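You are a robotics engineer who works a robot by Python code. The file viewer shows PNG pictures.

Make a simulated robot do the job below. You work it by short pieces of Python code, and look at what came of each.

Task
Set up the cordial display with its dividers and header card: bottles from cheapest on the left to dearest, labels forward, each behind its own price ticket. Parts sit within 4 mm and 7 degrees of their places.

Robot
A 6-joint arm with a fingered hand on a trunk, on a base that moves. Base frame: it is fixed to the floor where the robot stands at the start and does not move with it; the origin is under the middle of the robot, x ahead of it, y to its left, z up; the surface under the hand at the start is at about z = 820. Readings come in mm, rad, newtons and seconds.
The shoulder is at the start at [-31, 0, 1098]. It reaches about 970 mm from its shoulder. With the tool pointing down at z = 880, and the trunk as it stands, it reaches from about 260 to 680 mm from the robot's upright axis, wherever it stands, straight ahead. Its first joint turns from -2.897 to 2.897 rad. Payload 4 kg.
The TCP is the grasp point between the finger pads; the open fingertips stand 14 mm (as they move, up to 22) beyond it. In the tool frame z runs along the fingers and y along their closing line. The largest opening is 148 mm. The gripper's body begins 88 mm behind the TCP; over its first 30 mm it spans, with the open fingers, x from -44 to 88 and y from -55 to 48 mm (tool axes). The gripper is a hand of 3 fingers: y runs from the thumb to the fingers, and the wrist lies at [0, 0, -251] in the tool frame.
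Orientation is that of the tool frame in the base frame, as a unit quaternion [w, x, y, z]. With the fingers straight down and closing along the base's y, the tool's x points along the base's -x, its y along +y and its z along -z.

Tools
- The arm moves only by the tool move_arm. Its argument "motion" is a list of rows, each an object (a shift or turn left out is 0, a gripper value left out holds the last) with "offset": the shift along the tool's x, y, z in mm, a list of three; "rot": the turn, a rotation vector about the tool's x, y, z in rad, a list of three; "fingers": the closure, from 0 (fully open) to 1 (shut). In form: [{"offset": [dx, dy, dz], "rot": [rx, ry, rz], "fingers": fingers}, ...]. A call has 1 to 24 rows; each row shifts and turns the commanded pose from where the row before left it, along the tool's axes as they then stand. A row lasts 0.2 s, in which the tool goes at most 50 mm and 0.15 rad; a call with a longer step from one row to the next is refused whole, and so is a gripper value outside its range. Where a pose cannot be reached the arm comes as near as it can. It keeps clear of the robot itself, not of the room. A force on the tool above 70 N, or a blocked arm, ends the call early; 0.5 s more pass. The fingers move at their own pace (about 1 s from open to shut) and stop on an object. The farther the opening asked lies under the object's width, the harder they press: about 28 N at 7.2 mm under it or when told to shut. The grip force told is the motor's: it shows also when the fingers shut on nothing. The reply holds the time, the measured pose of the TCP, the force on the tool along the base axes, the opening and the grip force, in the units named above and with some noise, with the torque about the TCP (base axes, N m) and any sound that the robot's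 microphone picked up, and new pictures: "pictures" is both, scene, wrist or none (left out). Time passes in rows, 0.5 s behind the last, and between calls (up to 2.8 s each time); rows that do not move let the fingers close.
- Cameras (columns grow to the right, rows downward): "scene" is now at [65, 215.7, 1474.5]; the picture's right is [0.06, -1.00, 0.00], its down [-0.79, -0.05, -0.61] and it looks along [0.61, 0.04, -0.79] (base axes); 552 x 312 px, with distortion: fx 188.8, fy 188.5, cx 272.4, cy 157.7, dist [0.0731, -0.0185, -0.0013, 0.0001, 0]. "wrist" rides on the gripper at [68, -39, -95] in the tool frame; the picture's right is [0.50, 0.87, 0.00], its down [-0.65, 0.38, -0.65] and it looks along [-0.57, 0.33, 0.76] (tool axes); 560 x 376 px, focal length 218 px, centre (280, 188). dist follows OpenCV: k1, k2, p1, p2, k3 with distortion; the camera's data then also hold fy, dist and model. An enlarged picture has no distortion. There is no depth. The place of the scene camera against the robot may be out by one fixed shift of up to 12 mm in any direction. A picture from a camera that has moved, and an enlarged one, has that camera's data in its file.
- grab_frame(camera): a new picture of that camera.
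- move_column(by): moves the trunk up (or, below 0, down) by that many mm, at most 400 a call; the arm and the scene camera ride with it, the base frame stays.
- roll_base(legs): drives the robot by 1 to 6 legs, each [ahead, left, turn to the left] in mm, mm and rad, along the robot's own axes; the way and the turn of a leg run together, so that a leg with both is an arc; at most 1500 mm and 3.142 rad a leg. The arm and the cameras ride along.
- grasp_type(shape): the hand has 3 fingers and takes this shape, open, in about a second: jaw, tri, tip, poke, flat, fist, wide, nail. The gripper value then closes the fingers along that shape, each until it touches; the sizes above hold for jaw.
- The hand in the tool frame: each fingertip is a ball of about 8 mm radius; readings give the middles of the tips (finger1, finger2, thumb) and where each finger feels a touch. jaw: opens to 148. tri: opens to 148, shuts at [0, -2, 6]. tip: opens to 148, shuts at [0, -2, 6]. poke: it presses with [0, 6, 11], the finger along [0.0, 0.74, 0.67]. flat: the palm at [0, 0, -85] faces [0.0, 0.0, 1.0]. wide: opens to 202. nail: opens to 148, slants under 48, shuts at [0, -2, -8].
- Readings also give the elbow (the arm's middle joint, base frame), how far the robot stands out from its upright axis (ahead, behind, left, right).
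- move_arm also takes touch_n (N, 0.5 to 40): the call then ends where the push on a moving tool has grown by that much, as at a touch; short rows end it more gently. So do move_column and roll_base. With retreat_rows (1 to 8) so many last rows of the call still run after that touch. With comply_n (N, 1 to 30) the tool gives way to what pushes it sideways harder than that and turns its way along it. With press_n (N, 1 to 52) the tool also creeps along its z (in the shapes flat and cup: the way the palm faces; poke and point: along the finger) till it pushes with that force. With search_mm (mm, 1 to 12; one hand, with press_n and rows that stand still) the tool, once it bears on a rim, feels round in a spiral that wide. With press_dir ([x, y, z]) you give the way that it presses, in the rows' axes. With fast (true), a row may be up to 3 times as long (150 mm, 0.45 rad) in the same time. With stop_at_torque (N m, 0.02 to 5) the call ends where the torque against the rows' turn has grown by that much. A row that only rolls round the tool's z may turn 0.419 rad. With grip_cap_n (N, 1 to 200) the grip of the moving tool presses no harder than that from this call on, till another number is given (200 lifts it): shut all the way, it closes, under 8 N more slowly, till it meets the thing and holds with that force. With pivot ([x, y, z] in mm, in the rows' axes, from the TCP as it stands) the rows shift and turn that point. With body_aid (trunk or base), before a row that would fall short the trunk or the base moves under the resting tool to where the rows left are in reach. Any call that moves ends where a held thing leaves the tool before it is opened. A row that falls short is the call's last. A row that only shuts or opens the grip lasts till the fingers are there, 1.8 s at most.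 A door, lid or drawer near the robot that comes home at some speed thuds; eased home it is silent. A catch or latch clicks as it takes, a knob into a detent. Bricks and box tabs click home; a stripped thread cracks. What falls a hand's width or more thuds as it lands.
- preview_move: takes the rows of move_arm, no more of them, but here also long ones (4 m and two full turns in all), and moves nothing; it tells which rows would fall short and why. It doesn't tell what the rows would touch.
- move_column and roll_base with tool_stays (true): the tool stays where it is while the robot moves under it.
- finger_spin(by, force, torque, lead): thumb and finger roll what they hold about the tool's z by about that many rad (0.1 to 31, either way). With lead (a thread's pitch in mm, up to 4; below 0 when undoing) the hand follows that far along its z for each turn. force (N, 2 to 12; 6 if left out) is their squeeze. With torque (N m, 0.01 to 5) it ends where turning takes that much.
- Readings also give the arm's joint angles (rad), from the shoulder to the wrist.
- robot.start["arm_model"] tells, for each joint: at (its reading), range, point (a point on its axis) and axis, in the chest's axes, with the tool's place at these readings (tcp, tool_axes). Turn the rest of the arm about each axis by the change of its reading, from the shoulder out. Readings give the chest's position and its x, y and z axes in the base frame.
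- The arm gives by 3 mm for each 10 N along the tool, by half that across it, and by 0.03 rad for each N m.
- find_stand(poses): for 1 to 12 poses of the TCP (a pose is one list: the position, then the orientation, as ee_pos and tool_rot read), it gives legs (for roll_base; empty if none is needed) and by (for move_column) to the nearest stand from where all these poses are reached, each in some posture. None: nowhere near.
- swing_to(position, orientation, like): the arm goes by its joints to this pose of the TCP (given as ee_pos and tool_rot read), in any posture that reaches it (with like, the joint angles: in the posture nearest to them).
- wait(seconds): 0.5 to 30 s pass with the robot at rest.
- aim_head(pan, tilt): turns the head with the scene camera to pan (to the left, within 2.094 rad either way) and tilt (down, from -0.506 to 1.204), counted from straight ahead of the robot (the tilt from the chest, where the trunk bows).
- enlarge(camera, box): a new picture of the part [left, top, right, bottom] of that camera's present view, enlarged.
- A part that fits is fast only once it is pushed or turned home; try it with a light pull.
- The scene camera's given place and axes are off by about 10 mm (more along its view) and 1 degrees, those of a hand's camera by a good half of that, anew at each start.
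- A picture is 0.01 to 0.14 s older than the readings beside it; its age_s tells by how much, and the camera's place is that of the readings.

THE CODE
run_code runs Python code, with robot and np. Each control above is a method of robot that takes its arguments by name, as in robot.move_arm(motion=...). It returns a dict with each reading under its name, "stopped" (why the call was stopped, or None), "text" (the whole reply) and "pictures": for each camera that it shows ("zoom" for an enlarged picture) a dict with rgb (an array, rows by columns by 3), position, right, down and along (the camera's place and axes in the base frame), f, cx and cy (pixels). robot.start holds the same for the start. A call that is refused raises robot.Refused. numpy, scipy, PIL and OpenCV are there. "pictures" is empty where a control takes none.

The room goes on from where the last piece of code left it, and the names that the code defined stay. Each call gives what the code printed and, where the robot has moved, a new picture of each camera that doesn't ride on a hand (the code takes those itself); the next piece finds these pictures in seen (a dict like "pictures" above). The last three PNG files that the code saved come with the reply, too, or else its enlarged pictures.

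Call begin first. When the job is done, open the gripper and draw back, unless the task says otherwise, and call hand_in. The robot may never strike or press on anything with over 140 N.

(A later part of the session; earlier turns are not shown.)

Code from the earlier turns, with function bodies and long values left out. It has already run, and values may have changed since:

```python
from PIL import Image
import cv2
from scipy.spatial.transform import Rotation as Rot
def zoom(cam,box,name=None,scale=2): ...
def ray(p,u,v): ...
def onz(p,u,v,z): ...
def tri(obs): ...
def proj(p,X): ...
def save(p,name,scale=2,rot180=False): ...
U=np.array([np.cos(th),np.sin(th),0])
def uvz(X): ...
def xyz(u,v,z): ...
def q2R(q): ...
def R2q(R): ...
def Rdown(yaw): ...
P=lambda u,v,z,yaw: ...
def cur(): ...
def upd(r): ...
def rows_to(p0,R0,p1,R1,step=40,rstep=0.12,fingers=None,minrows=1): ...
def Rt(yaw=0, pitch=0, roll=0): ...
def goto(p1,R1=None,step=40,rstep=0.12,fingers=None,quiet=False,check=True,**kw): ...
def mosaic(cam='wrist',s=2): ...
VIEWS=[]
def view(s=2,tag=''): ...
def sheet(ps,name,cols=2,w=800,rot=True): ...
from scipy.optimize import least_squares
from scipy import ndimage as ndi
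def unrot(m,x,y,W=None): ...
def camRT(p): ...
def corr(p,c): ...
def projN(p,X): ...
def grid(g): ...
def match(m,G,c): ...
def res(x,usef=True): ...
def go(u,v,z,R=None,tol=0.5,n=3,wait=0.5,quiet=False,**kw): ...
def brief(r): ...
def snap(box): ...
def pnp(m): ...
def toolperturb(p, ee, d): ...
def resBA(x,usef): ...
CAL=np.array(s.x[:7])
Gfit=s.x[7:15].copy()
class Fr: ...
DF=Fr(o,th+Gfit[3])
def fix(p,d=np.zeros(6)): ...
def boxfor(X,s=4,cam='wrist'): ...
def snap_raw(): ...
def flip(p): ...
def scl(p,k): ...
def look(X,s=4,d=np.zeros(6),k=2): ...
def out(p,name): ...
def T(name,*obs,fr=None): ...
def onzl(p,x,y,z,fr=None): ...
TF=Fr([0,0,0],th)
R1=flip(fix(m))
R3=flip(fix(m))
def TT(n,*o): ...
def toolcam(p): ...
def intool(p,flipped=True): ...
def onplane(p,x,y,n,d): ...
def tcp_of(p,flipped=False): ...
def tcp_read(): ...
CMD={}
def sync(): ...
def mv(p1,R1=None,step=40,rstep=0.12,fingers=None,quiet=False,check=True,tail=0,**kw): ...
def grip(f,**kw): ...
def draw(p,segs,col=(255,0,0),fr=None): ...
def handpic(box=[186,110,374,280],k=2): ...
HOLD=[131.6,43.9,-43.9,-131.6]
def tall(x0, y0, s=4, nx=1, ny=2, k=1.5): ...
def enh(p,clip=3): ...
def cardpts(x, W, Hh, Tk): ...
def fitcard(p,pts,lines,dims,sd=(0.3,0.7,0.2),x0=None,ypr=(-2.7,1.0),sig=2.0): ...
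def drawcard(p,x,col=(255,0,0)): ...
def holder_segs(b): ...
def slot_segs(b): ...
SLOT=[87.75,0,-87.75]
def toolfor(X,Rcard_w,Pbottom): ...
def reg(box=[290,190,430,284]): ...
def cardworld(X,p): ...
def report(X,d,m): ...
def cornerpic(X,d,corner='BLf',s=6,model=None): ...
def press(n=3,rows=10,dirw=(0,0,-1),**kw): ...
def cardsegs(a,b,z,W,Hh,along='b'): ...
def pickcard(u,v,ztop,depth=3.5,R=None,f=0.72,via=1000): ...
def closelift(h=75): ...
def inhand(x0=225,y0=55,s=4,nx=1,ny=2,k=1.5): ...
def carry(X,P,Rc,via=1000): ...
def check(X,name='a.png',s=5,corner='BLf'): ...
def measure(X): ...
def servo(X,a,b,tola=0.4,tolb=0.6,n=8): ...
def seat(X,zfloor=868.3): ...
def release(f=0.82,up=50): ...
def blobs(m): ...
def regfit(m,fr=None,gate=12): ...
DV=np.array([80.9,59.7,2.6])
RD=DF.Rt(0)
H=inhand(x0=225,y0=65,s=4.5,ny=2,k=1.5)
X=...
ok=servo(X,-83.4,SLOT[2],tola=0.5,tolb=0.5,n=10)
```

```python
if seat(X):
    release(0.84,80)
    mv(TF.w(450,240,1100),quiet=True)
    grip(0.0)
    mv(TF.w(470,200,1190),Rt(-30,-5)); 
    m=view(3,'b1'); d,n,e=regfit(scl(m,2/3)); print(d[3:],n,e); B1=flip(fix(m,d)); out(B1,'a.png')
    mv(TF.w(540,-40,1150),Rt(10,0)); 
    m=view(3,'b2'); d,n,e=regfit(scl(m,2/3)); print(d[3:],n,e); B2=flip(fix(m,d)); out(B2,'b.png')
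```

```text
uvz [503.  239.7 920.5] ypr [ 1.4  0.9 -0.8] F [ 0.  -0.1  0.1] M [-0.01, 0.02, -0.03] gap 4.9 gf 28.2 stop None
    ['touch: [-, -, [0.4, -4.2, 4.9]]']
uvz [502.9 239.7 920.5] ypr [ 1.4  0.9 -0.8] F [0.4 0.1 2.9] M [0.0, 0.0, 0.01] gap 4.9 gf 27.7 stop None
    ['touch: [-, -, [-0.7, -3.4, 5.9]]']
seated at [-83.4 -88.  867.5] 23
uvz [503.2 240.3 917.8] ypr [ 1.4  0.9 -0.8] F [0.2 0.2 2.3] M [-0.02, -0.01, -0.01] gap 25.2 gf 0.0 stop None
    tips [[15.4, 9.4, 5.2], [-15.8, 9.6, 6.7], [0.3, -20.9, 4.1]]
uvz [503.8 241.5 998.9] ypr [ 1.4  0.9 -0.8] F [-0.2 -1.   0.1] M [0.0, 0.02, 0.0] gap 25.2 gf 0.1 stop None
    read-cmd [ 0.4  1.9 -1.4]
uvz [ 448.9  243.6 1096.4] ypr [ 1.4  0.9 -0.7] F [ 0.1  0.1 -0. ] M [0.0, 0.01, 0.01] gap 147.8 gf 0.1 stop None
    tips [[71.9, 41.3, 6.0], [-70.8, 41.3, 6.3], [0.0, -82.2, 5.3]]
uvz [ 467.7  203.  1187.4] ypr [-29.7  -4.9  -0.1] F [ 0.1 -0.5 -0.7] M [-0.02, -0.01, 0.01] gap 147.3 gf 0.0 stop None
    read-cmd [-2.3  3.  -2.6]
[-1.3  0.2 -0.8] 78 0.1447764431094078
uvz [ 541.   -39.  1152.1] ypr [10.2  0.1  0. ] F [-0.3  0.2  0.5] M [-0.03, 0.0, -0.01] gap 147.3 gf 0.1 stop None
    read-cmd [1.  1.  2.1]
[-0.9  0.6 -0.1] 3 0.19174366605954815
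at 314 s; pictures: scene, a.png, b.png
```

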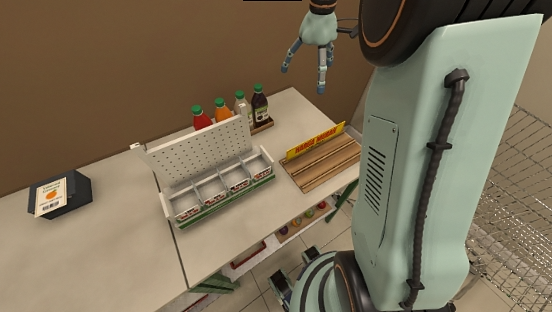

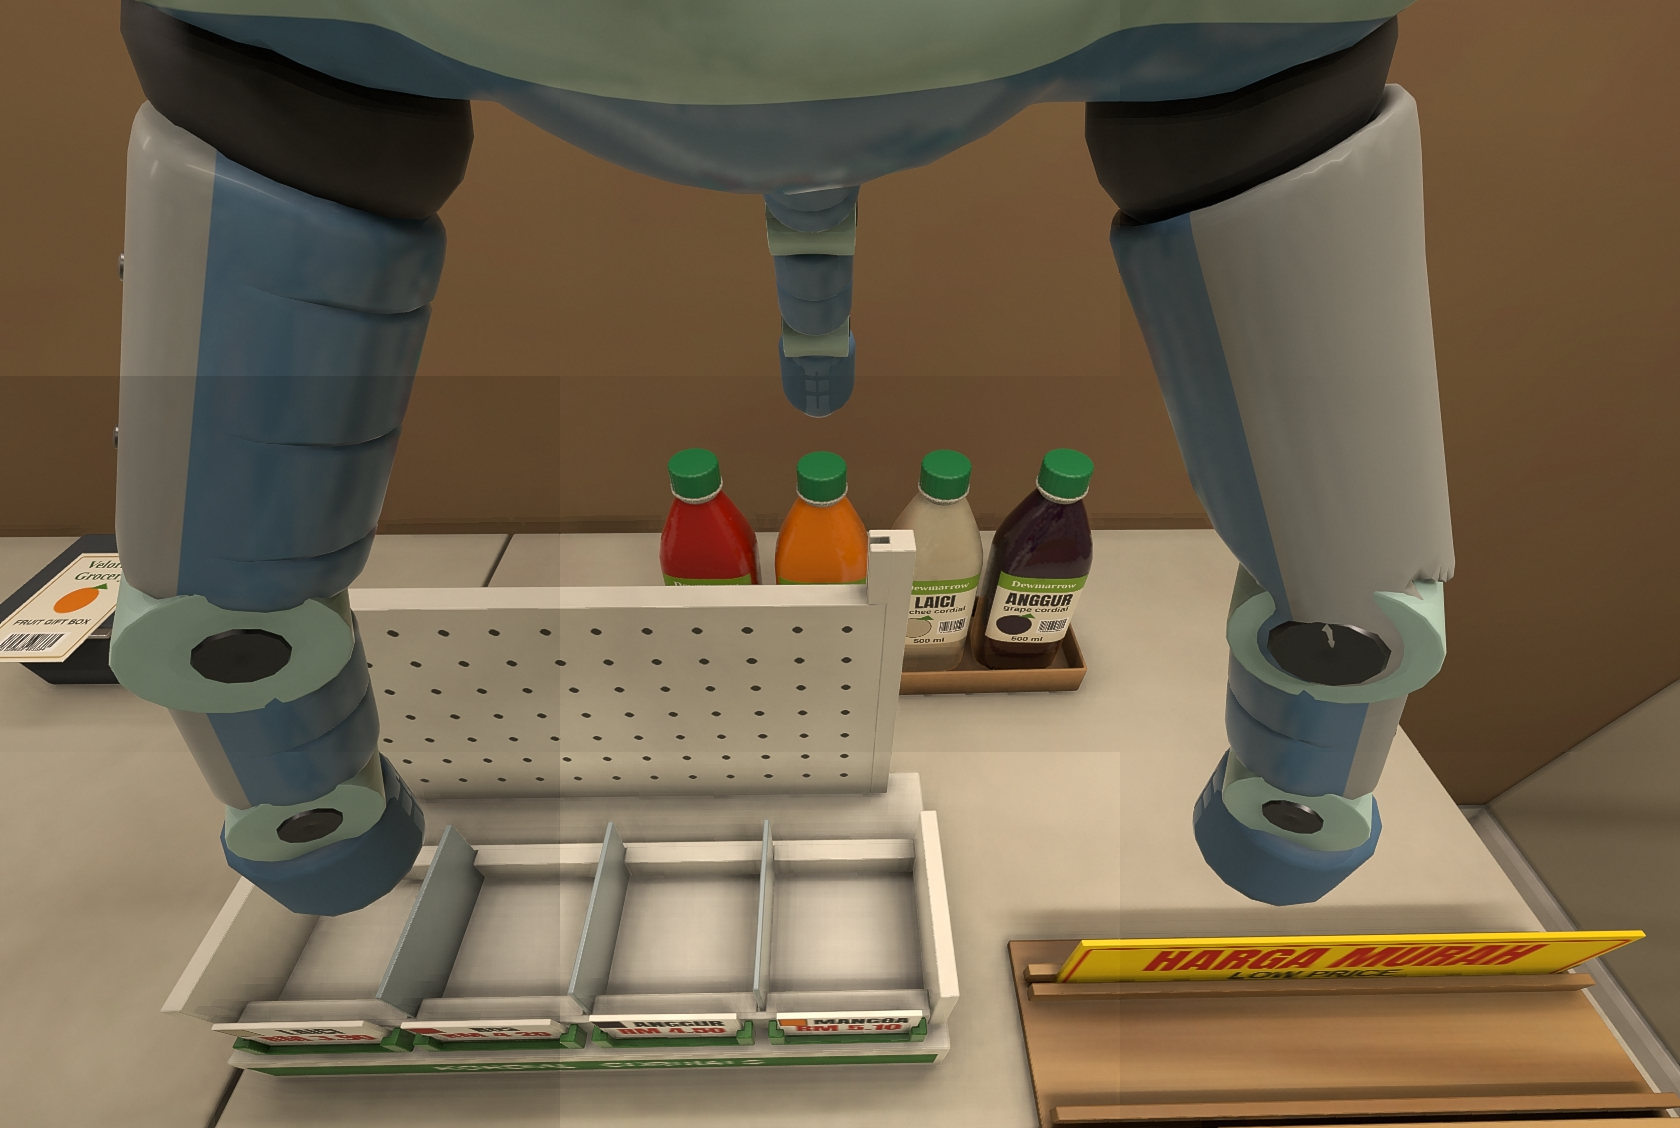

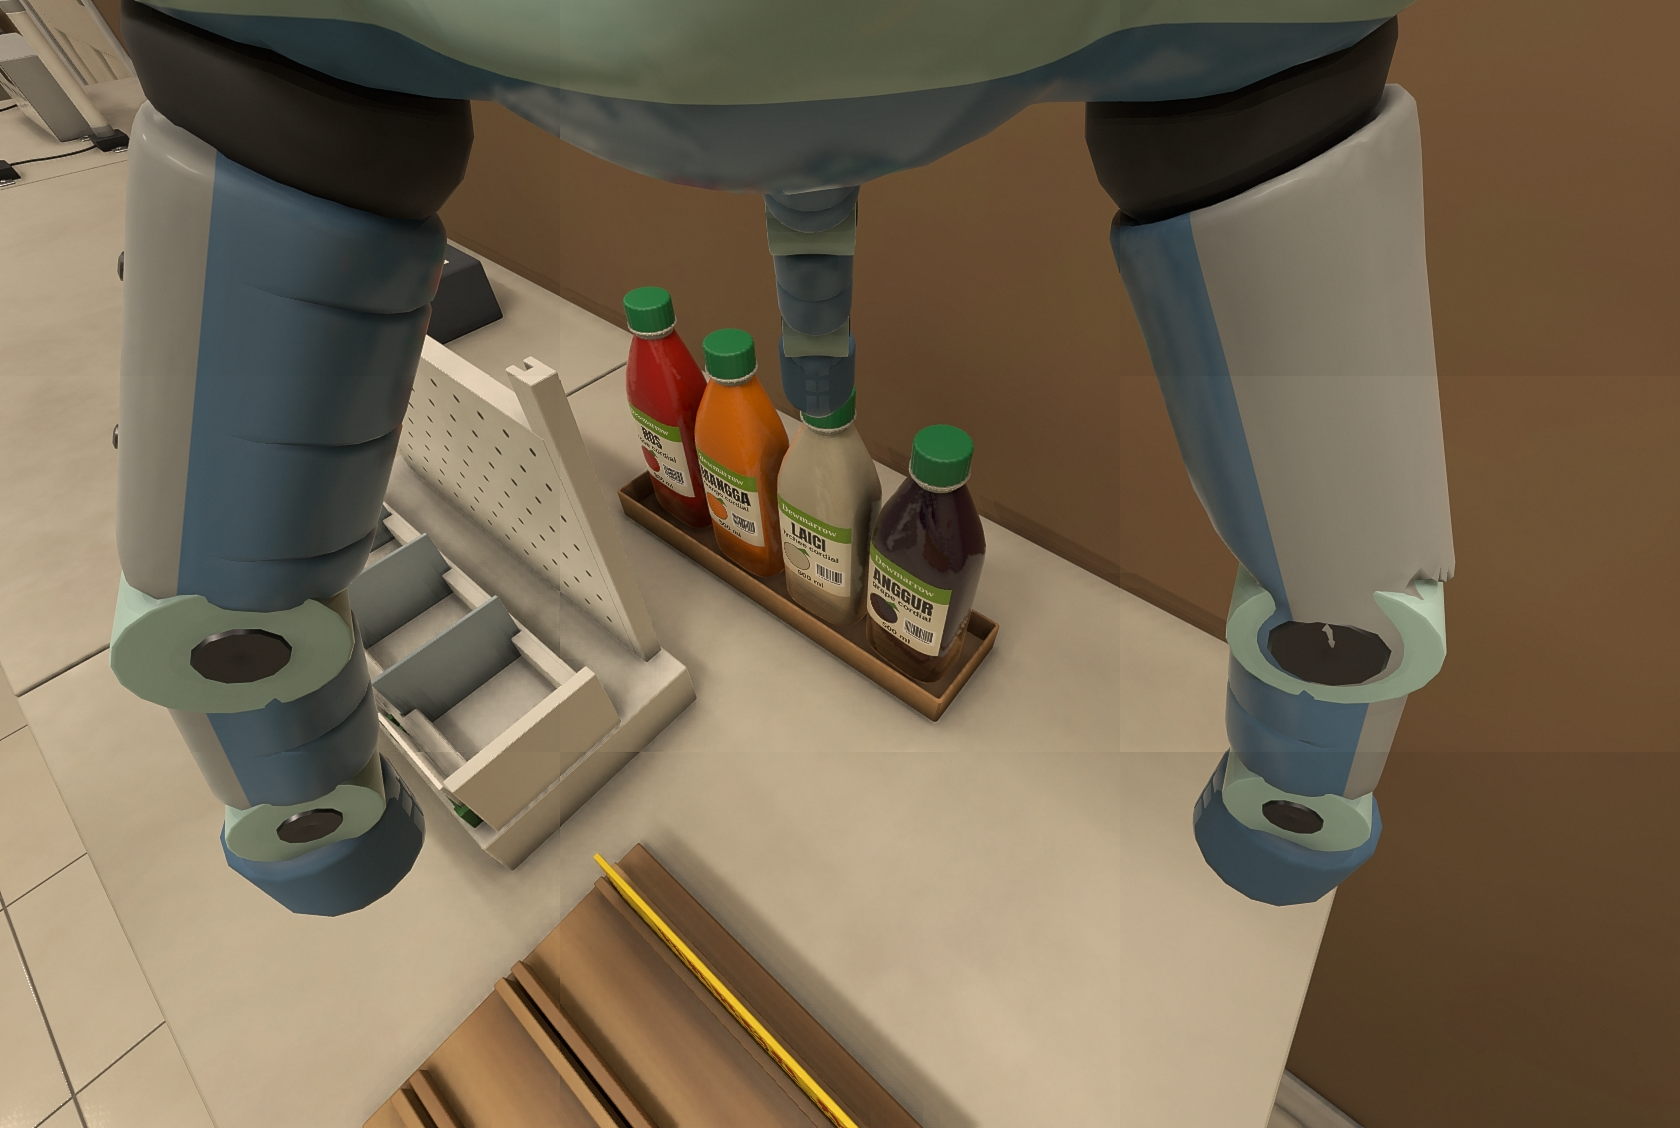

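```python
capR=TT('cap ros',(B1,693,463),(B2,648,297))
capM=TT('cap mangga',(B1,822,465),(B2,728,341))
capA=TT('cap anggur',(B1,1067,463),(B2,943,441))
capL=TF.l(onz(B1,946,464,(capA[2]+capM[2])/2)); print('cap laici',capL)
X_,_=tri([(B1,1067,463),(B2,943,441)]); print('cap dia',55/B1['f']*((X_-B1['position'])@B1['along']),61/B2['f']*((X_-B2['position'])@B2['along']))
TT('carton FR top',(B1,1086,668),(B2,940,701),(R1,746,444),(R3,906,354))
TT('carton BR top',(B2,998,624),(R1,749,389),(R3,966,310))
print('carton FL top',TF.l(onz(B2,618,491,850)))
a1=TT('anggur label BL',(B1,984,638),(B2,867,620),(R1,625,412))
a2=TT('anggur label BR',(B1,1063,642),(B2,935,657),(R1,714,412))
a3=TT('anggur label TL',(B1,1000,573),(B2,870,546),(R1,602,309))
a4=TT('anggur label TR',(B1,1085,574),(B2,948,592),(R1,701,309))
T('post R top FR',(B1,915,549),(B2,531,385))
T('post R top FL',(B1,869,549),(B2,506,370))
T('post R top BR',(B1,913,530),(B2,557,371))
T('board top front at post',(B1,868,604),(B2,533,432))
for nm,c_ in (('ros',capR),('anggur',capA)):
  for dz in (-10,50):
    print(nm,dz,robot.find_stand(poses=[list(map(float,TF.w(c_+[0,0,dz])))+R2q(Rt(-30))])['text'])
```

```text
cap ros [ 739.2  293.7 1026.9] [0.8, 0.8]
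cap mangga [ 735.1  208.4 1027.9] [0.3, 0.3]
cap anggur [ 740.4   45.7 1026.8] [0.8, 0.8]
cap laici [ 736.9  126.7 1027.3]
cap dia 36.55809360797773 33.41623574694854
carton FR top [701.4  -5.5 850.6] [1.0, 1.3, 3.7, 1.6]
carton BR top [784.9  -2.2 849. ] [1.1, 2.0, 1.6]
carton FL top [691.5 337.6 850. ]
anggur label BL [719.3  76.1 863.8] [2.8, 5.0, 2.5]
anggur label BR [718.4  14.  865.8] [1.5, 1.2, 0.3]
anggur label TL [721.9  76.8 938.5] [1.5, 2.0, 0.8]
anggur label TR [721.2  14.3 939.1] [0.9, 1.4, 1.6]
post R top FR [   1.3 -160.4 1090.8] [0.2, 0.2]
post R top FL [   1.6 -140.8 1090.3] [0.5, 0.5]
post R top BR [  14.2 -160.7 1090.8] [0.3, 0.3]
board top front at post [   0.9 -141.5 1056.3] [0.2, 0.2]
ros -10 legs: [[75.0, 0.0, 0.0]]
by: 0.0
ros 50 legs: [[75.0, 0.0, 0.0]]
by: 0.0
anggur -10 legs: [[75.0, -75.0, 0.0]]
by: 0.0
anggur 50 legs: [[75.0, -75.0, 0.0]]
by: 0.0
at 314 s; pictures: scene
```

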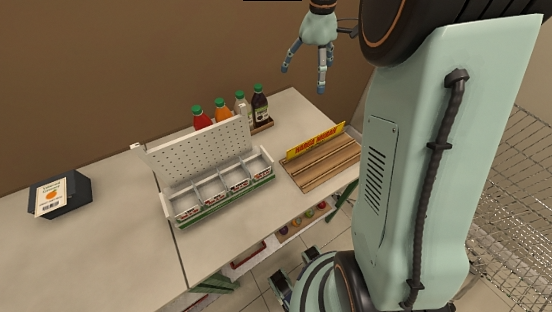

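```python
mv(TF.w(420,230,1160),Rt(-30,0),quiet=True)
r=upd(robot.roll_base(legs=[[55,-15,0]])); print(r['text'])
sync()
NV=[]
for p,R in (((470,230,1150),Rt(-30,0)),((450,400,1130),Rt(-60,0)),((470,300,1100),Rt(-5,0))):
    mv(TF.w(*p),R); m=view(2,'n'); VIEWS.pop(); NV.append(m)
    m['blobs']=blobs(m); a=match(m,grid(Gfit),CAL); print(len(a[0]),a[2:]); m['a']=a
```

```text
clock: 317.6
ee_pos: [366.3, 372.6, 1162.6]
tool_rot: [0.0, 0.076, 0.997, -0.003]
force: [-0.8, 0.5, -0.1]
moment: [0.04, 0.0, 0.01]
finger_gap: 147.3
grasp_force: 0.0
shape: jaw
fingertips: [[71.9, 41.3, 6.0], [-70.8, 41.3, 6.3], [0.0, -82.2, 5.3]]
joint angles: [-0.14, -0.188, 0.0, 1.892, -0.028, 1.29, -0.913]
elbow: [67.9, 214.7, 1474.7]
trunk travel left (down, up): [-250.0, 67.0]
robot x, y, heading: [73.0, 218.0, 0.359]
stands out: [423.0, 293.0, 355.0, 260.0]
chest position: [14.5, 193.9, 1103.3]
chest axes: [[0.9245, 0.3489, -0.1537], [-0.3531, 0.9356, -0.0001], [0.1438, 0.0544, 0.9881]]
head pan, tilt: [-0.548, 0.949]
uvz [ 469.7  228.8 1150.7] ypr [-30.2  -0.1  -0. ] F [ 0.  -0.5  0.5] M [0.03, 0.0, 0.03] gap 147.3 gf 0.1 stop None
    read-cmd [-0.3 -1.2  0.7]
80 ((0, 2), np.float64(0.1431965400285958))
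uvz [ 451.4  398.3 1129. ] ypr [-59.9  -0.1  -0.1] F [ 0.1 -0.6  0.3] M [0.02, 0.02, 0.0] gap 147.3 gf 0.1 stop None
    read-cmd [ 1.4 -1.7 -1. ]
82 ((0, 0), np.float64(0.15567003518050485))
uvz [ 471.7  299.7 1100.4] ypr [-5.   0.2  0.3] F [0.2 0.2 0.9] M [0.03, -0.02, -0.02] gap 147.3 gf 0.1 stop None
    read-cmd [ 1.7 -0.3  0.4]
82 ((0, 2), np.float64(0.16092927961692755))
at 322 s; pictures: scene, 838_zoom.png, 839_zoom.png, 840_zoom.png
```

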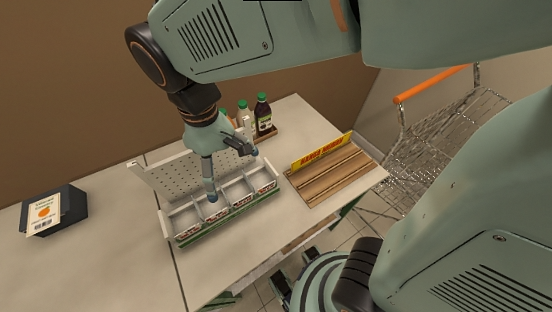

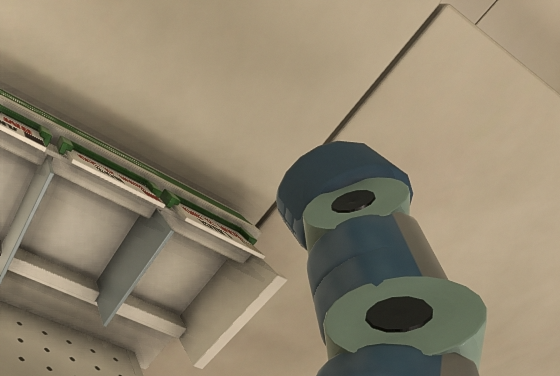

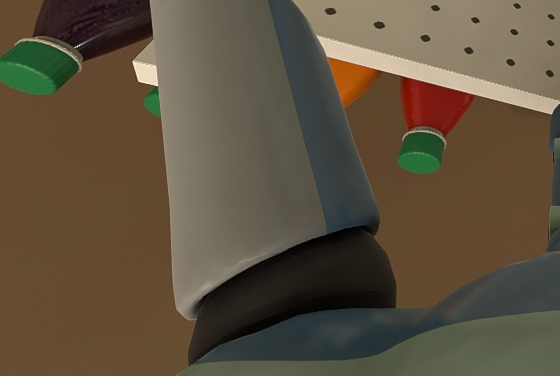

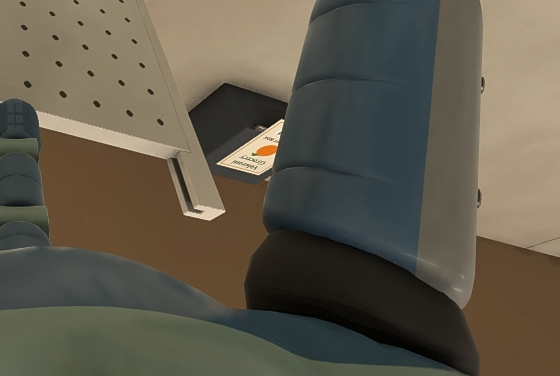

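```python
for m in NV:
    d,n,e=regfit(m)
    with np.printoptions(precision=2): print(np.degrees(d[:3]),uvz(d[3:]),n,e)
mv(TF.w(470,100,1150),Rt(-30,0),quiet=True)
p0,R0=CMD['p'],CMD['R']
for nm,c_ in (('ros',capR),('anggur',capA)):
  for dz in (-10,50,90):
    print(nm,dz,robot.preview_move(motion=rows_to(p0,R0,TF.w(c_+[0,0,dz]),Rt(-30),step=1000,rstep=3))['text'].split('\n')[0])
mv(TF.w(640,40,1070),Rt(-30,0))
m=view(3,'b3'); VIEWS.pop(); B3=flip(fix(m)); out(B3,'a.png')
```

```text
[-0.    0.02 -0.  ] [-1.11  0.41 -1.45] 80 0.11549854603442442
[0.01 0.   0.02] [-0.14 -0.27 -0.05] 82 0.1259034888653101
[0.01 0.05 0.01] [-0.89 -0.16 -1.68] 82 0.12942489452359643
ros -10 every row is in reach
ros 50 every row is in reach
ros 90 every row is in reach
anggur -10 every row is in reach
anggur 50 every row is in reach
anggur 90 every row is in reach
uvz [ 641.3   39.1 1070.7] ypr [-29.9   0.4  -0.1] F [0.1 0.6 0.5] M [0.04, 0.0, -0.01] gap 147.3 gf 0.0 stop None
    read-cmd [ 1.3 -0.9  0.7]
at 325 s; pictures: scene, a.png
```

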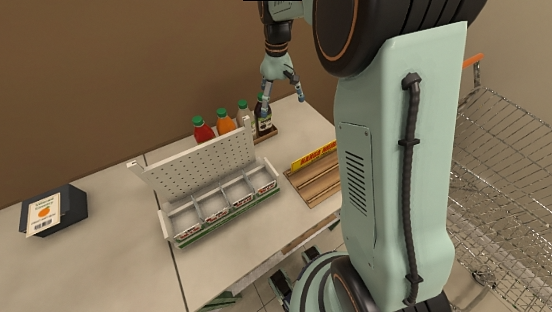

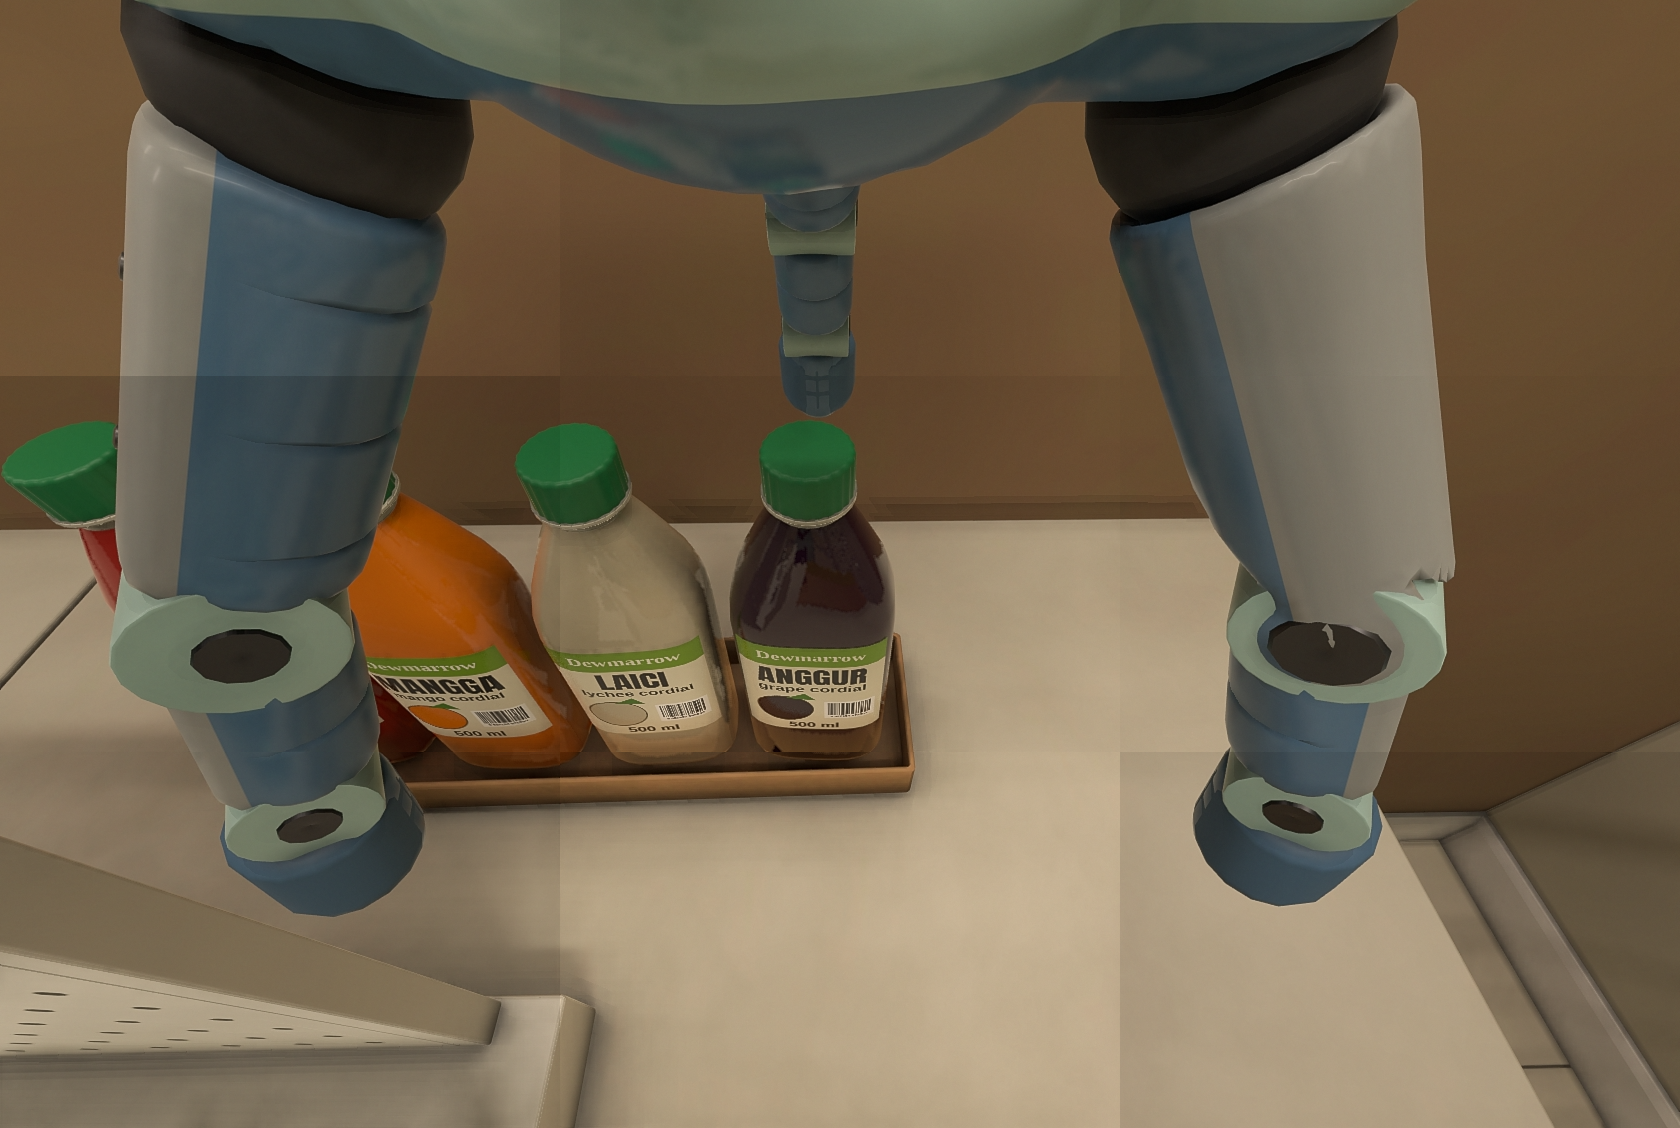

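```python
L1=look(TF.w(718,85,905),3.5); out(L1,'a.png')
capA2=TT('cap anggur',(B1,1067,463),(B2,943,441),(B3,807,451))
capL2=TT('cap laici',(B1,946,464),(B3,567,452))
capR2=TT('cap ros',(B1,693,463),(B2,648,297),(B3,66,455))
dep=(TF.w(741,45,945)-B3['position'])@B3['along']; print('width',165/B3['f']*dep)
dep=(TF.w(capA2)-B3['position'])@B3['along']; print('cap dia',96/B3['f']*dep)
print('cap bottom front',TF.l(onplane(B3,808,520,U,capA2[0]-16.5)),'ring',TF.l(onplane(B3,808,528,U,capA2[0]-17.5)))
```

```text
cap anggur [ 740.6   45.1 1026.8] [1.0, 1.0, 1.2]
cap laici [ 741.   126.  1025.3] [0.8, 0.8]
cap ros [ 739.3  293.7 1026.7] [0.7, 0.9, 0.3]
width 72.26636359701506
cap dia 32.79652201171733
cap bottom front [ 724.1   43.7 1010.5] ring [ 723.1   43.8 1007.5]
at 325 s; pictures: a.png
```

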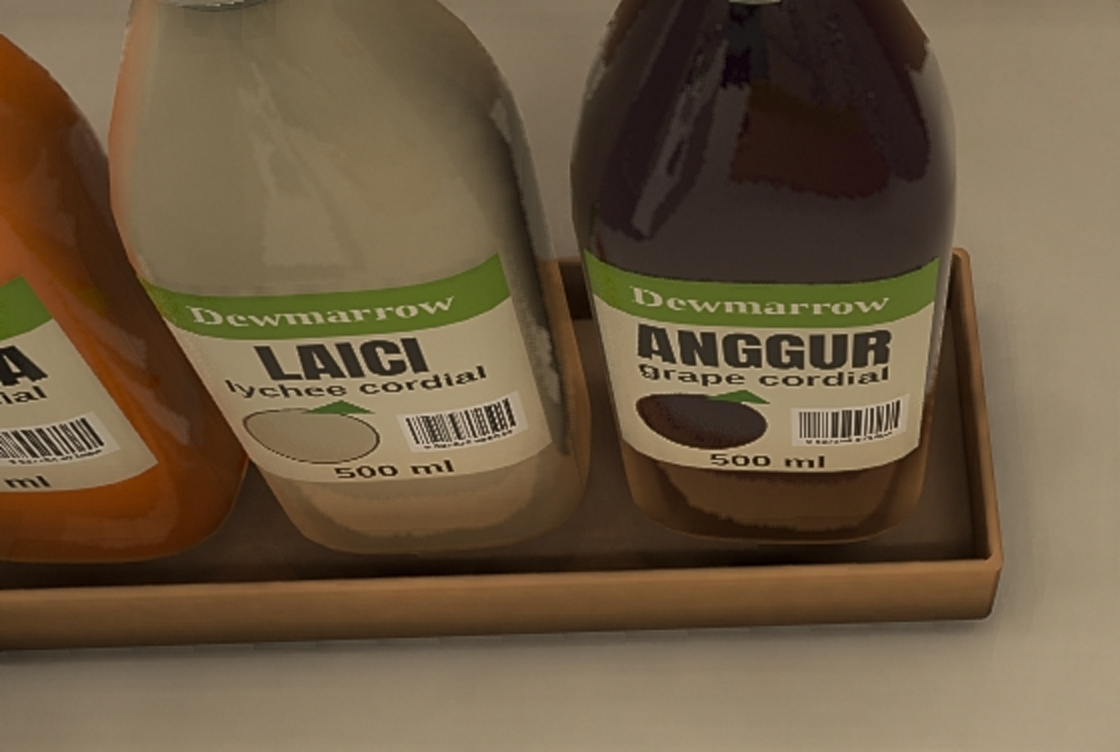

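```python
tl=TT('TL',(B1,1000,573),(B2,870,546),(R1,602,309),(L1,584,249))
tr=TT('TR',(B1,1085,574),(B2,948,592),(R1,701,309),(L1,939,258))
bl=TT('BL',(B1,984,638),(R1,625,412),(L1,623,438))
br=TT('BR',(B1,1063,642),(B2,935,657),(R1,714,412),(L1,920,457))
def yawof(l,r): return np.degrees(np.arctan2(r[0]-l[0],l[1]-r[1]))
for nm,a_,b_,z in (('ang top',(584,249),(939,258),938.5),('ang bot',(623,438),(920,457),866),('laici top',(140,277),(499,254),938.5)):
    l,r_=TF.l(onz(L1,*a_,z)),TF.l(onz(L1,*b_,z)); print(nm,l,r_,(l+r_)/2,np.linalg.norm(l-r_),yawof(l,r_))
print('front top mid',TF.l(onz(L1,760,284,938.5)),'front bot mid',TF.l(onz(L1,772,473,866)),'bottle bottom front',TF.l(onz(L1,775,542,826)))
RB=Rt(-30)
mv(TF.w(640,45,1090),RB,fingers=0.45,quiet=True)
mv(TF.w(740.5,45,1060),RB,step=25)
A=look(TF.w(740,45,1000),2.5); 
cir=lambda c,r:[np.array([[c[0]+r*np.cos(t),c[1]+r*np.sin(t),c[2]] for t in np.linspace(0,2*np.pi,40)])]
out(draw(A,cir(capA2,16.4),fr=TF),'a.png')
```

```text
TL [723.4  77.  938.1] [0.5, 2.9, 0.5, 2.0]
TR [721.7  13.7 939.2] [1.2, 2.1, 0.9, 2.0]
BL [723.9  77.9 863.4] [1.3, 1.5, 1.8]
BR [718.8  13.4 865.8] [1.8, 1.3, 0.5, 2.0]
ang top [725.6  77.2 938.5] [723.5  11.8 938.5] [724.5  44.5 938.5] 65.37672928251106 -1.8690124042598981
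ang bot [724.5  76.9 866. ] [719.7  11.7 866. ] [722.1  44.3 866. ] 65.40455310286622 -4.173775051439313
laici top [719.7 157.  938.5] [724.5  92.7 938.5] [722.1 124.8 938.5] 64.50076208583907 4.297944750899762
front top mid [717.9  44.6 938.5] front bot mid [716.1  44.  866. ] bottle bottom front [717.7  44.2 826. ]
uvz [ 737.9   43.1 1058.9] ypr [-29.9   0.4  -0.1] F [ 0.4 -1.2 -0.2] M [-0.01, 0.02, 0.03] gap 80.9 gf 0.1 stop None
    read-cmd [-2.6 -1.9 -1.1]
at 328 s; pictures: scene, a.png
```

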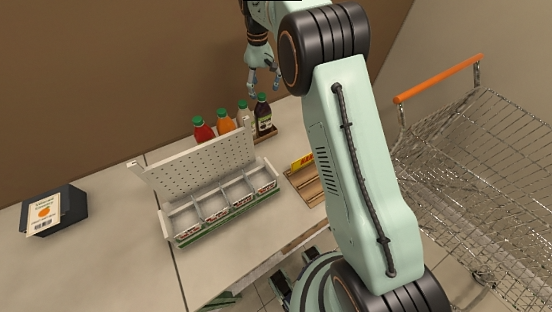

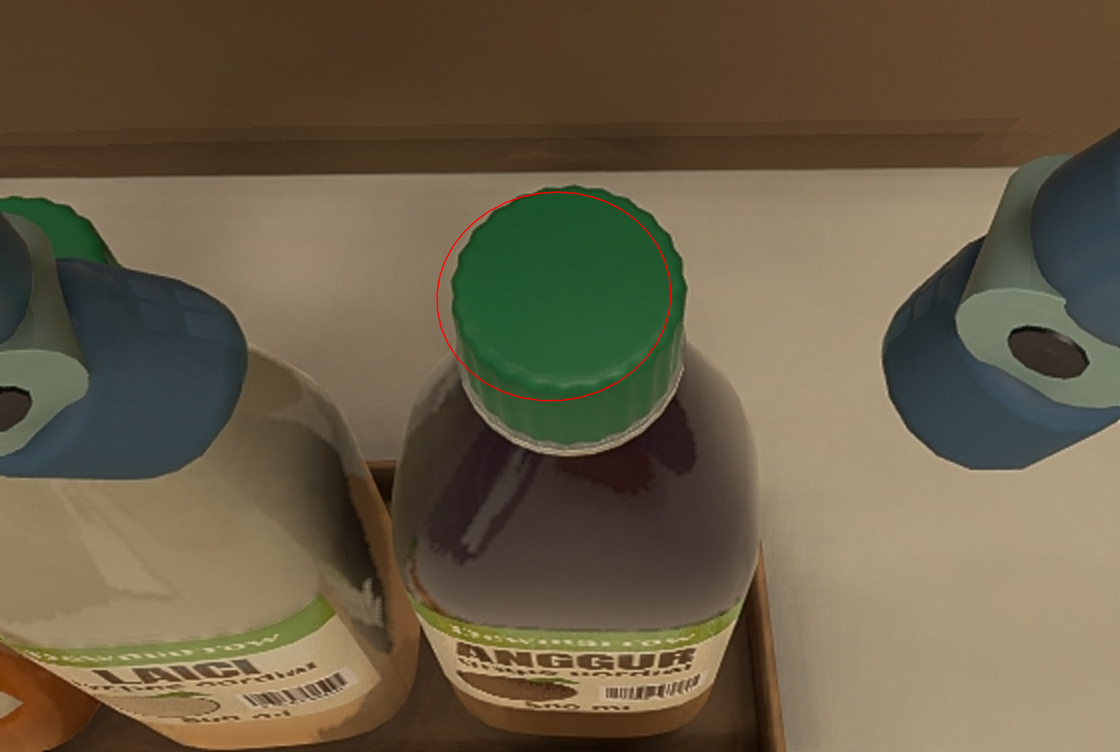

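```python
def capfit(zc,box=[210,110,350,204],save_as=None,guess=(0,0)):
    p=intool(flip(snap(box))); im=p['rgb'].astype(int)
    mask=((im[...,1]>im[...,0]+25)&(im[...,1]>im[...,2]+12)&(im[...,0]<im[...,1]*0.62)).astype(np.uint8)
    mask=cv2.morphologyEx(mask,cv2.MORPH_CLOSE,np.ones((5,5),np.uint8))
    lab,n=ndi.label(mask); c=proj(p,[guess[0],guess[1],zc]); k=lab[int(c[1]),int(c[0])]
    cnt=max(cv2.findContours((lab==k).astype(np.uint8),cv2.RETR_EXTERNAL,cv2.CHAIN_APPROX_NONE)[0],key=len)[:,0]+0.5
    ts=np.linspace(0,2*np.pi,48,endpoint=False)
    def hull(x):
        P=np.array([[x[0]+CR*np.cos(t),x[1]+CR*np.sin(t),x[2]+h] for t in ts for h in (0.6,CH)])
        return cv2.convexHull(projN(p,P).astype(np.float32))
    def f(x):
        h=hull(x); return np.r_[[cv2.pointPolygonTest(h,(float(a),float(b)),True) for a,b in cnt[::6]],(x[2]-zc)/1.0*3]
    s=least_squares(f,[guess[0],guess[1],zc],loss='cauchy',f_scale=1.5,diff_step=None,x_scale=1,jac=lambda x:np.array([(f(x+e*0.05)-f(x-e*0.05))/0.1 for e in np.eye(3)]).T)
    if save_as:
        im2=p['rgb'].copy(); cv2.polylines(im2,[hull(s.x).astype(np.int32)],True,(255,0,0),1); Image.fromarray(im2).save(save_as)
    print('cap in tool',s.x,'med res',np.median(np.abs(s.fun)).round(2)); return s.x
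CR,CH=16.4,16.5
x=capfit(33,[196,90,364,203],'a.png')
CAPZ=1026.8
p=CMD['p']+CMD['R']@np.array([x[0],x[1],0])
mv(p,fingers=0.58,quiet=True)
p=p.copy(); p[2]=CAPZ-3.0
r=mv(p,step=8,touch_n=4)
x=capfit(-3.5,[196,120,364,233],'b.png')
```

```text
cap in tool [-7.1  4.5 41.6] med res 2.13
uvz [ 748.3   44.  1021.9] ypr [-29.9   0.3  -0.1] F [ 0.1 -0.1  0. ] M [0.02, 0.01, -0.03] gap 62.6 gf 0.1 stop None
    read-cmd [-0.7 -1.3 -1.9]
cap in tool [ 5.7 -3.  -2. ] med res 2.4
at 330 s; pictures: scene, a.png, b.png
```

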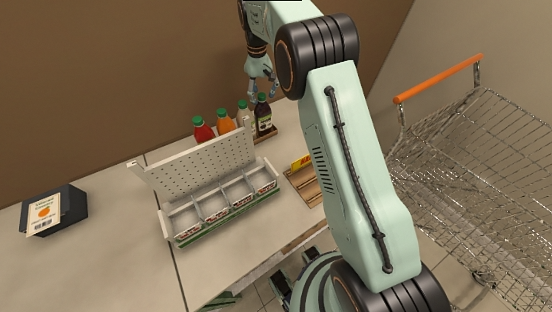

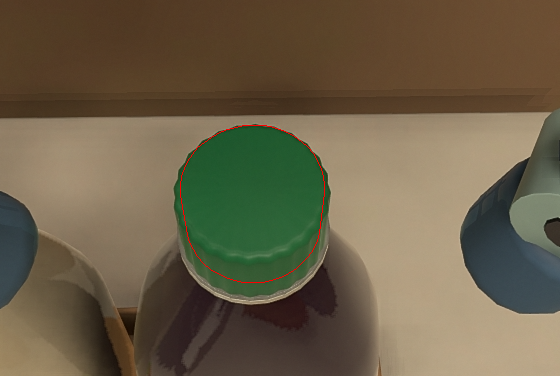

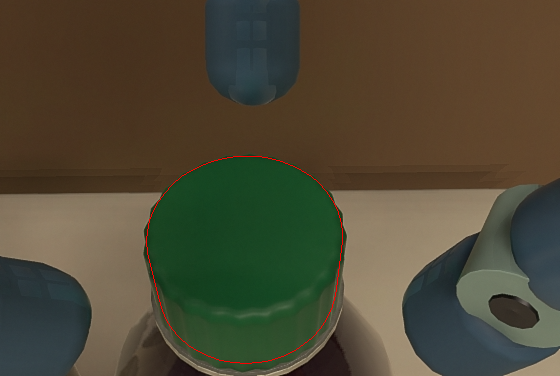

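```python
def capfit(zc,box=[196,120,364,233],save_as=None,guess=(0,0)):
    p=intool(flip(snap(box))); im=cv2.GaussianBlur(p['rgb'],(3,3),0).astype(int)
    mask=((im[...,1]>im[...,0]+15)&(im[...,1]>im[...,2]+12)).astype(np.uint8)
    lab,n=ndi.label(mask); c=proj(p,[guess[0],guess[1],zc]); k=lab[int(c[1]),int(c[0])]
    cnt=max(cv2.findContours((lab==k).astype(np.uint8),cv2.RETR_EXTERNAL,cv2.CHAIN_APPROX_NONE)[0],key=len)[:,0]+0.5
    wd=cnt[:,0].max()-cnt[:,0].min(); cnt=cnt[cnt[:,1]<cnt[:,1].min()+0.5*wd][::3]
    rs=[ray(p,*c_) for c_ in cnt]; O=rs[0][0]; Dd=np.array([r_[1] for r_ in rs])
    def f(x):
        P=O+Dd*((x[2]+0.8-O[2])/Dd[:,2])[:,None]
        return np.r_[(np.hypot(P[:,0]-x[0],P[:,1]-x[1])-CR)/0.3/3,(x[2]-zc)/1.0]
    s=least_squares(f,[guess[0],guess[1],zc],loss='soft_l1')
    if save_as: out(draw(p,cir(s.x+[0,0,0.8],CR)),save_as)
    print('cap in tool',s.x,'med res',np.median(np.abs(s.fun)).round(2)); return s.x
x=capfit(-3.7,save_as='a.png')
p=CMD['p']+CMD['R']@np.array([x[0],x[1],0]); mv(p,step=4,touch_n=4)
x=capfit(-3.7,save_as='b.png')
```

```text
cap in tool [ 6.6 -3.6 -3.5] med res 0.12
uvz [ 740.7   43.8 1021.9] ypr [-29.9   0.3  -0.1] F [ 0.5 -0.2  0.8] M [0.0, 0.0, 0.0] gap 62.6 gf 0.1 stop None
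    read-cmd [-0.7 -1.6 -1.9]
cap in tool [-0.2 -0.4 -3.6] med res 0.14
at 331 s; pictures: scene, a.png, b.png
```

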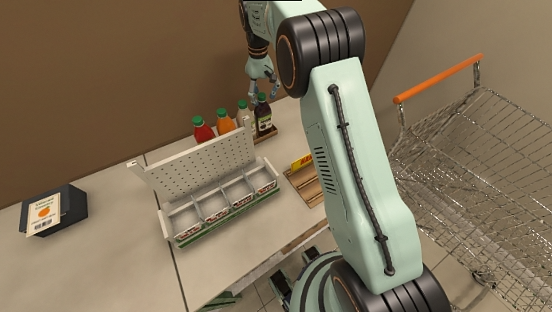

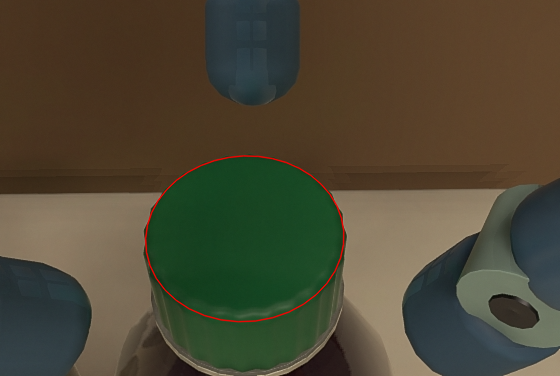

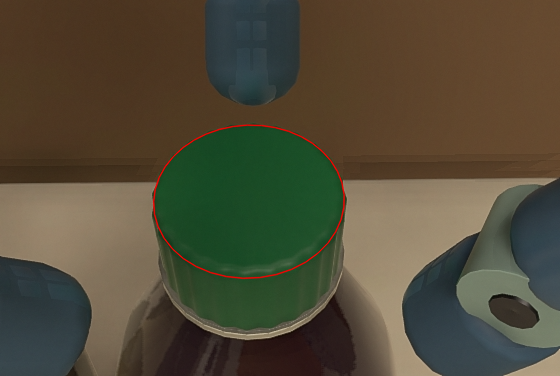

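```python
BB=[196,60,364,173]
def botpic(k=2): return intool(scl(flip(snap(BB)),k))
P0=botpic()
grip(0.68); r=grip(1.0)
r=upd(robot.wait(seconds=0.8)); brief(r)
P1=botpic()
p=CMD['p'].copy(); r=mv(p+[0,0,8],step=2,tail=4); print(r['fingertips'])
P2=botpic()
sheet([P0,P1,P2],'a.png',cols=2,rot=False)
```

```text
uvz [ 740.5   43.7 1022. ] ypr [-29.9   0.3  -0.1] F [-0.2 -0.  -0.2] M [0.03, -0.01, 0.0] gap 46.9 gf 0.0 stop None
    tips [[28.2, 16.9, 5.2], [-27.1, 16.1, 4.4], [0.6, -31.6, 6.2]]
uvz [ 740.3   43.5 1021.6] ypr [-29.9   0.3  -0.1] F [-0.2 -0.4  0.1] M [-0.02, 0.0, 0.01] gap 26.3 gf 20.2 stop None
    ['touch: [[14.8, 9.2, 5.8], [-13.8, 8.6, 5.9], [0.5, -16.0, 5.8]]']
    tips [[18.7, 11.3, 6.0], [-18.6, 11.0, 6.6], [0.2, -20.4, 6.9]]
uvz [ 740.4   43.6 1021.4] ypr [-29.9   0.3  -0.1] F [ 0.1 -0.4 -0.1] M [-0.03, 0.05, -0.01] gap 26.6 gf 19.5 stop None
    ['touch: [[15.0, 9.2, 6.0], [-13.2, 8.5, 5.6], [0.2, -16.2, 6.1]]']
uvz [ 742.6   43.8 1030.6] ypr [-29.9   0.3  -0.1] F [ 0.   0.  -6.3] M [-0.02, -0.03, 0.0] gap 25.8 gf 28.3 stop None
    ['touch: [[15.5, 8.7, 5.8], [-13.0, 7.8, 5.2], [0.3, -15.9, 6.0]]']
    read-cmd [ 1.2 -1.6 -1.2]
[[18.7, 11.3, 6.0], [-17.3, 10.3, 4.7], [-0.5, -20.5, 6.0]]
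at 336 s; pictures: scene, a.png
```

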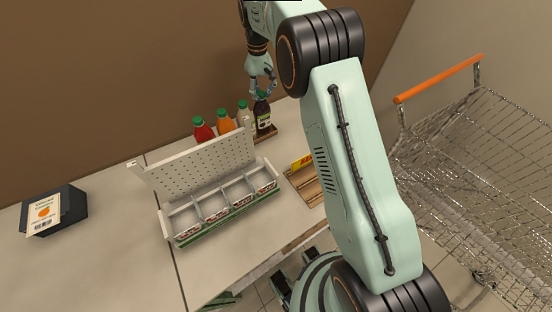

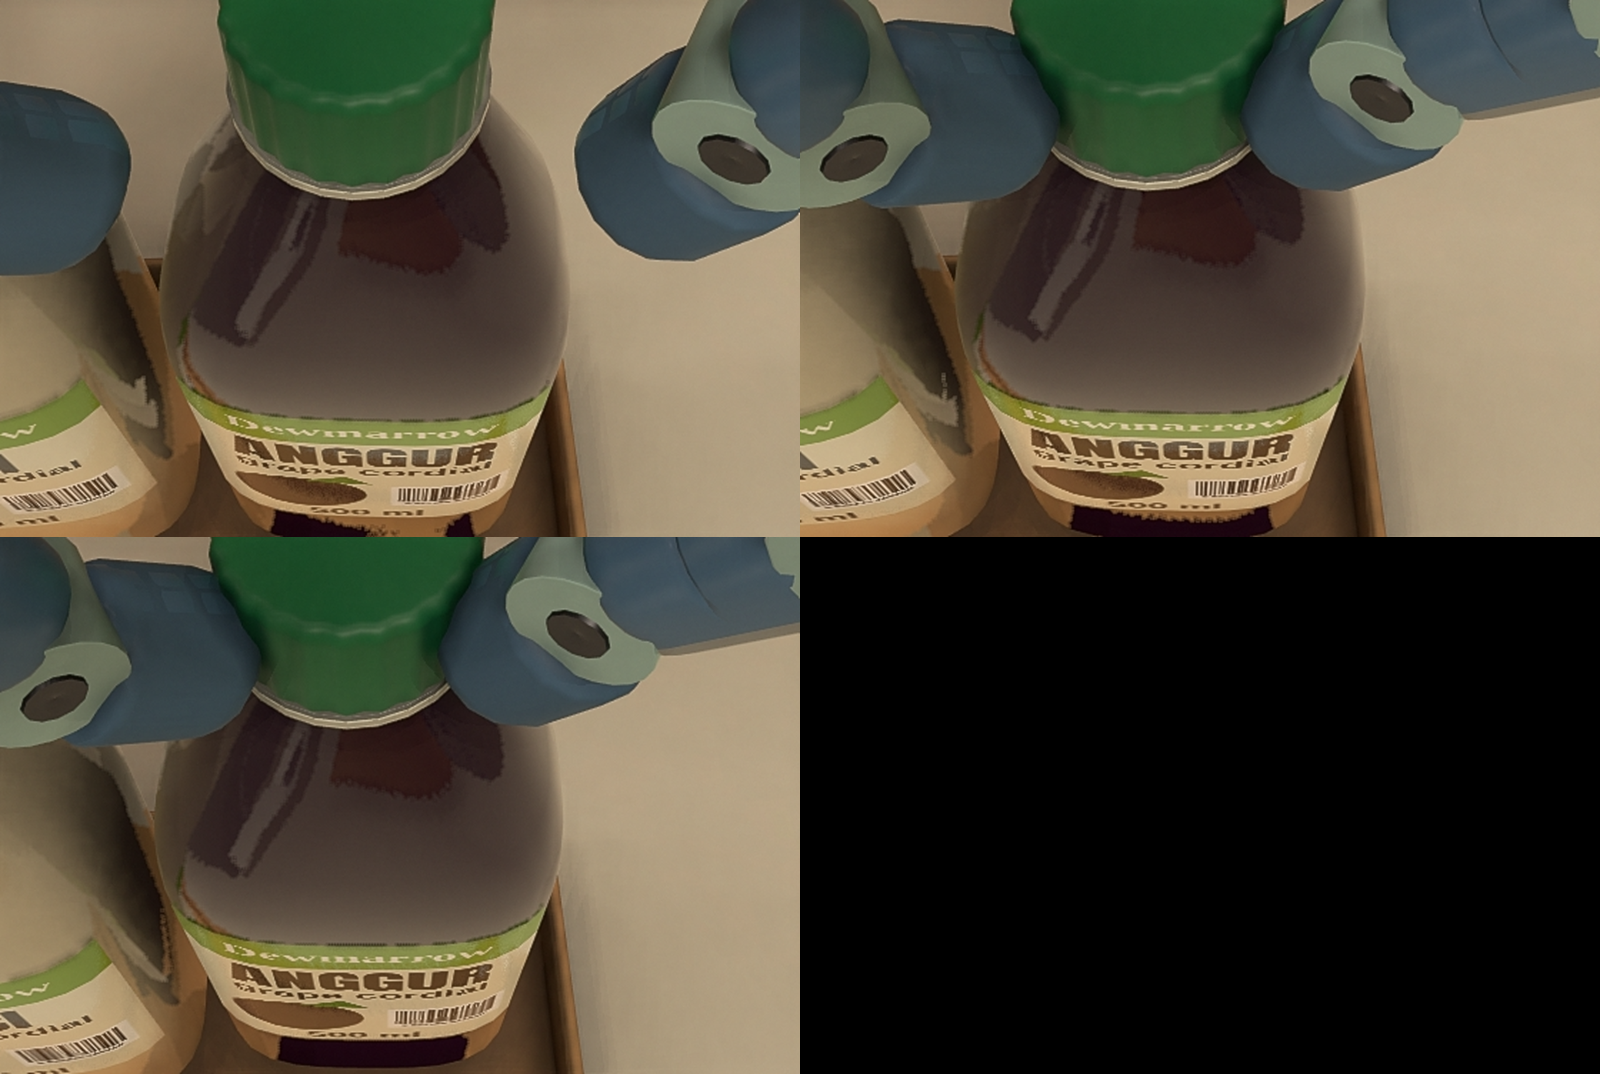

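```python
def smooth(p1,R1=None,vmax=22,quiet=True,**kw):
    p0,R0=CMD['p'],CMD['R']; R1=R0 if R1 is None else R1; p1=np.array(p1,float)
    rv=Rot.from_matrix(R0.T@R1).as_rotvec()
    n=int(min(24,max(4,np.ceil(np.linalg.norm(p1-p0)/vmax*1.5),np.ceil(np.linalg.norm(rv)/0.05))))
    t=np.linspace(0,1,n+1); s_=3*t**2-2*t**3; rows=[];R=R0.copy()
    for ds in np.diff(s_):
        rows.append({'offset':[float(a) for a in R.T@((p1-p0)*ds)],'rot':[float(a) for a in rv*ds]}); R=R@Rot.from_rotvec(rv*ds).as_matrix()
    tx=robot.preview_move(motion=rows)['text']
    if not tx.startswith('every row'): raise RuntimeError(tx)
    r=upd(robot.move_arm(motion=rows,**kw))
    if r['stopped']: sync(); brief(r); raise RuntimeError('stopped '+str(r['stopped']))
    CMD['p'],CMD['R']=p1,R1
    if not quiet: brief(r)
    return r
smooth(TF.w(741.4,45.4,1085),vmax=12,quiet=False)
smooth(TF.w(650,45,1160))
smooth(TF.w(505,60,1160),quiet=False)
smooth(DF.w(-83.4,HOLD[2],1160),DF.Rt(-30),quiet=False)
r=upd(robot.wait(seconds=1)); brief(r)
BB=[210,35,350,129]
P3=botpic(); out(P3,'a.png')
m=view(2,'t'); VIEWS.pop(); d,n,e=regfit(m); print(d[3:],n,e); out(flip(m),'b.png')
```

```text
uvz [ 741.3   45.5 1083.9] ypr [-29.9   0.3  -0.1] F [-0.2 -0.2 -6.3] M [0.0, 0.02, 0.04] gap 25.8 gf 28.5 stop None
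    ['touch: [[16.6, 8.1, 5.6], [-13.3, 7.9, 5.2], [-0.4, -15.8, 5.7]]']
uvz [ 504.9   60.8 1160. ] ypr [-29.9   0.3  -0.1] F [ 0.3 -0.7 -6.6] M [-0.02, 0.02, 0.02] gap 25.8 gf 27.7 stop None
    ['touch: [[16.0, 8.1, 5.7], [-13.2, 7.9, 5.1], [0.4, -16.8, 5.7]]']
uvz [ 502.2  279.7 1159.5] ypr [-29.5  -0.   -0.3] F [ 0.4 -0.6 -7.1] M [-0.01, -0.01, -0.02] gap 26.0 gf 27.7 stop None
    ['touch: [[14.9, 7.9, 5.7], [-13.2, 8.3, 4.5], [-0.2, -15.8, 5.2]]']
uvz [ 502.2  279.7 1159.5] ypr [-29.4  -0.   -0.3] F [-0.3 -0.1 -6.3] M [0.01, -0.04, 0.0] gap 26.0 gf 27.8 stop None
    ['touch: [[14.9, 7.8, 6.6], [-12.6, 8.6, 4.8], [-0.5, -15.8, 5.6]]']
[ 0.3 -0.2 -0.5] 15 0.10438214556459181
at 347 s; pictures: scene, a.png, b.png
```

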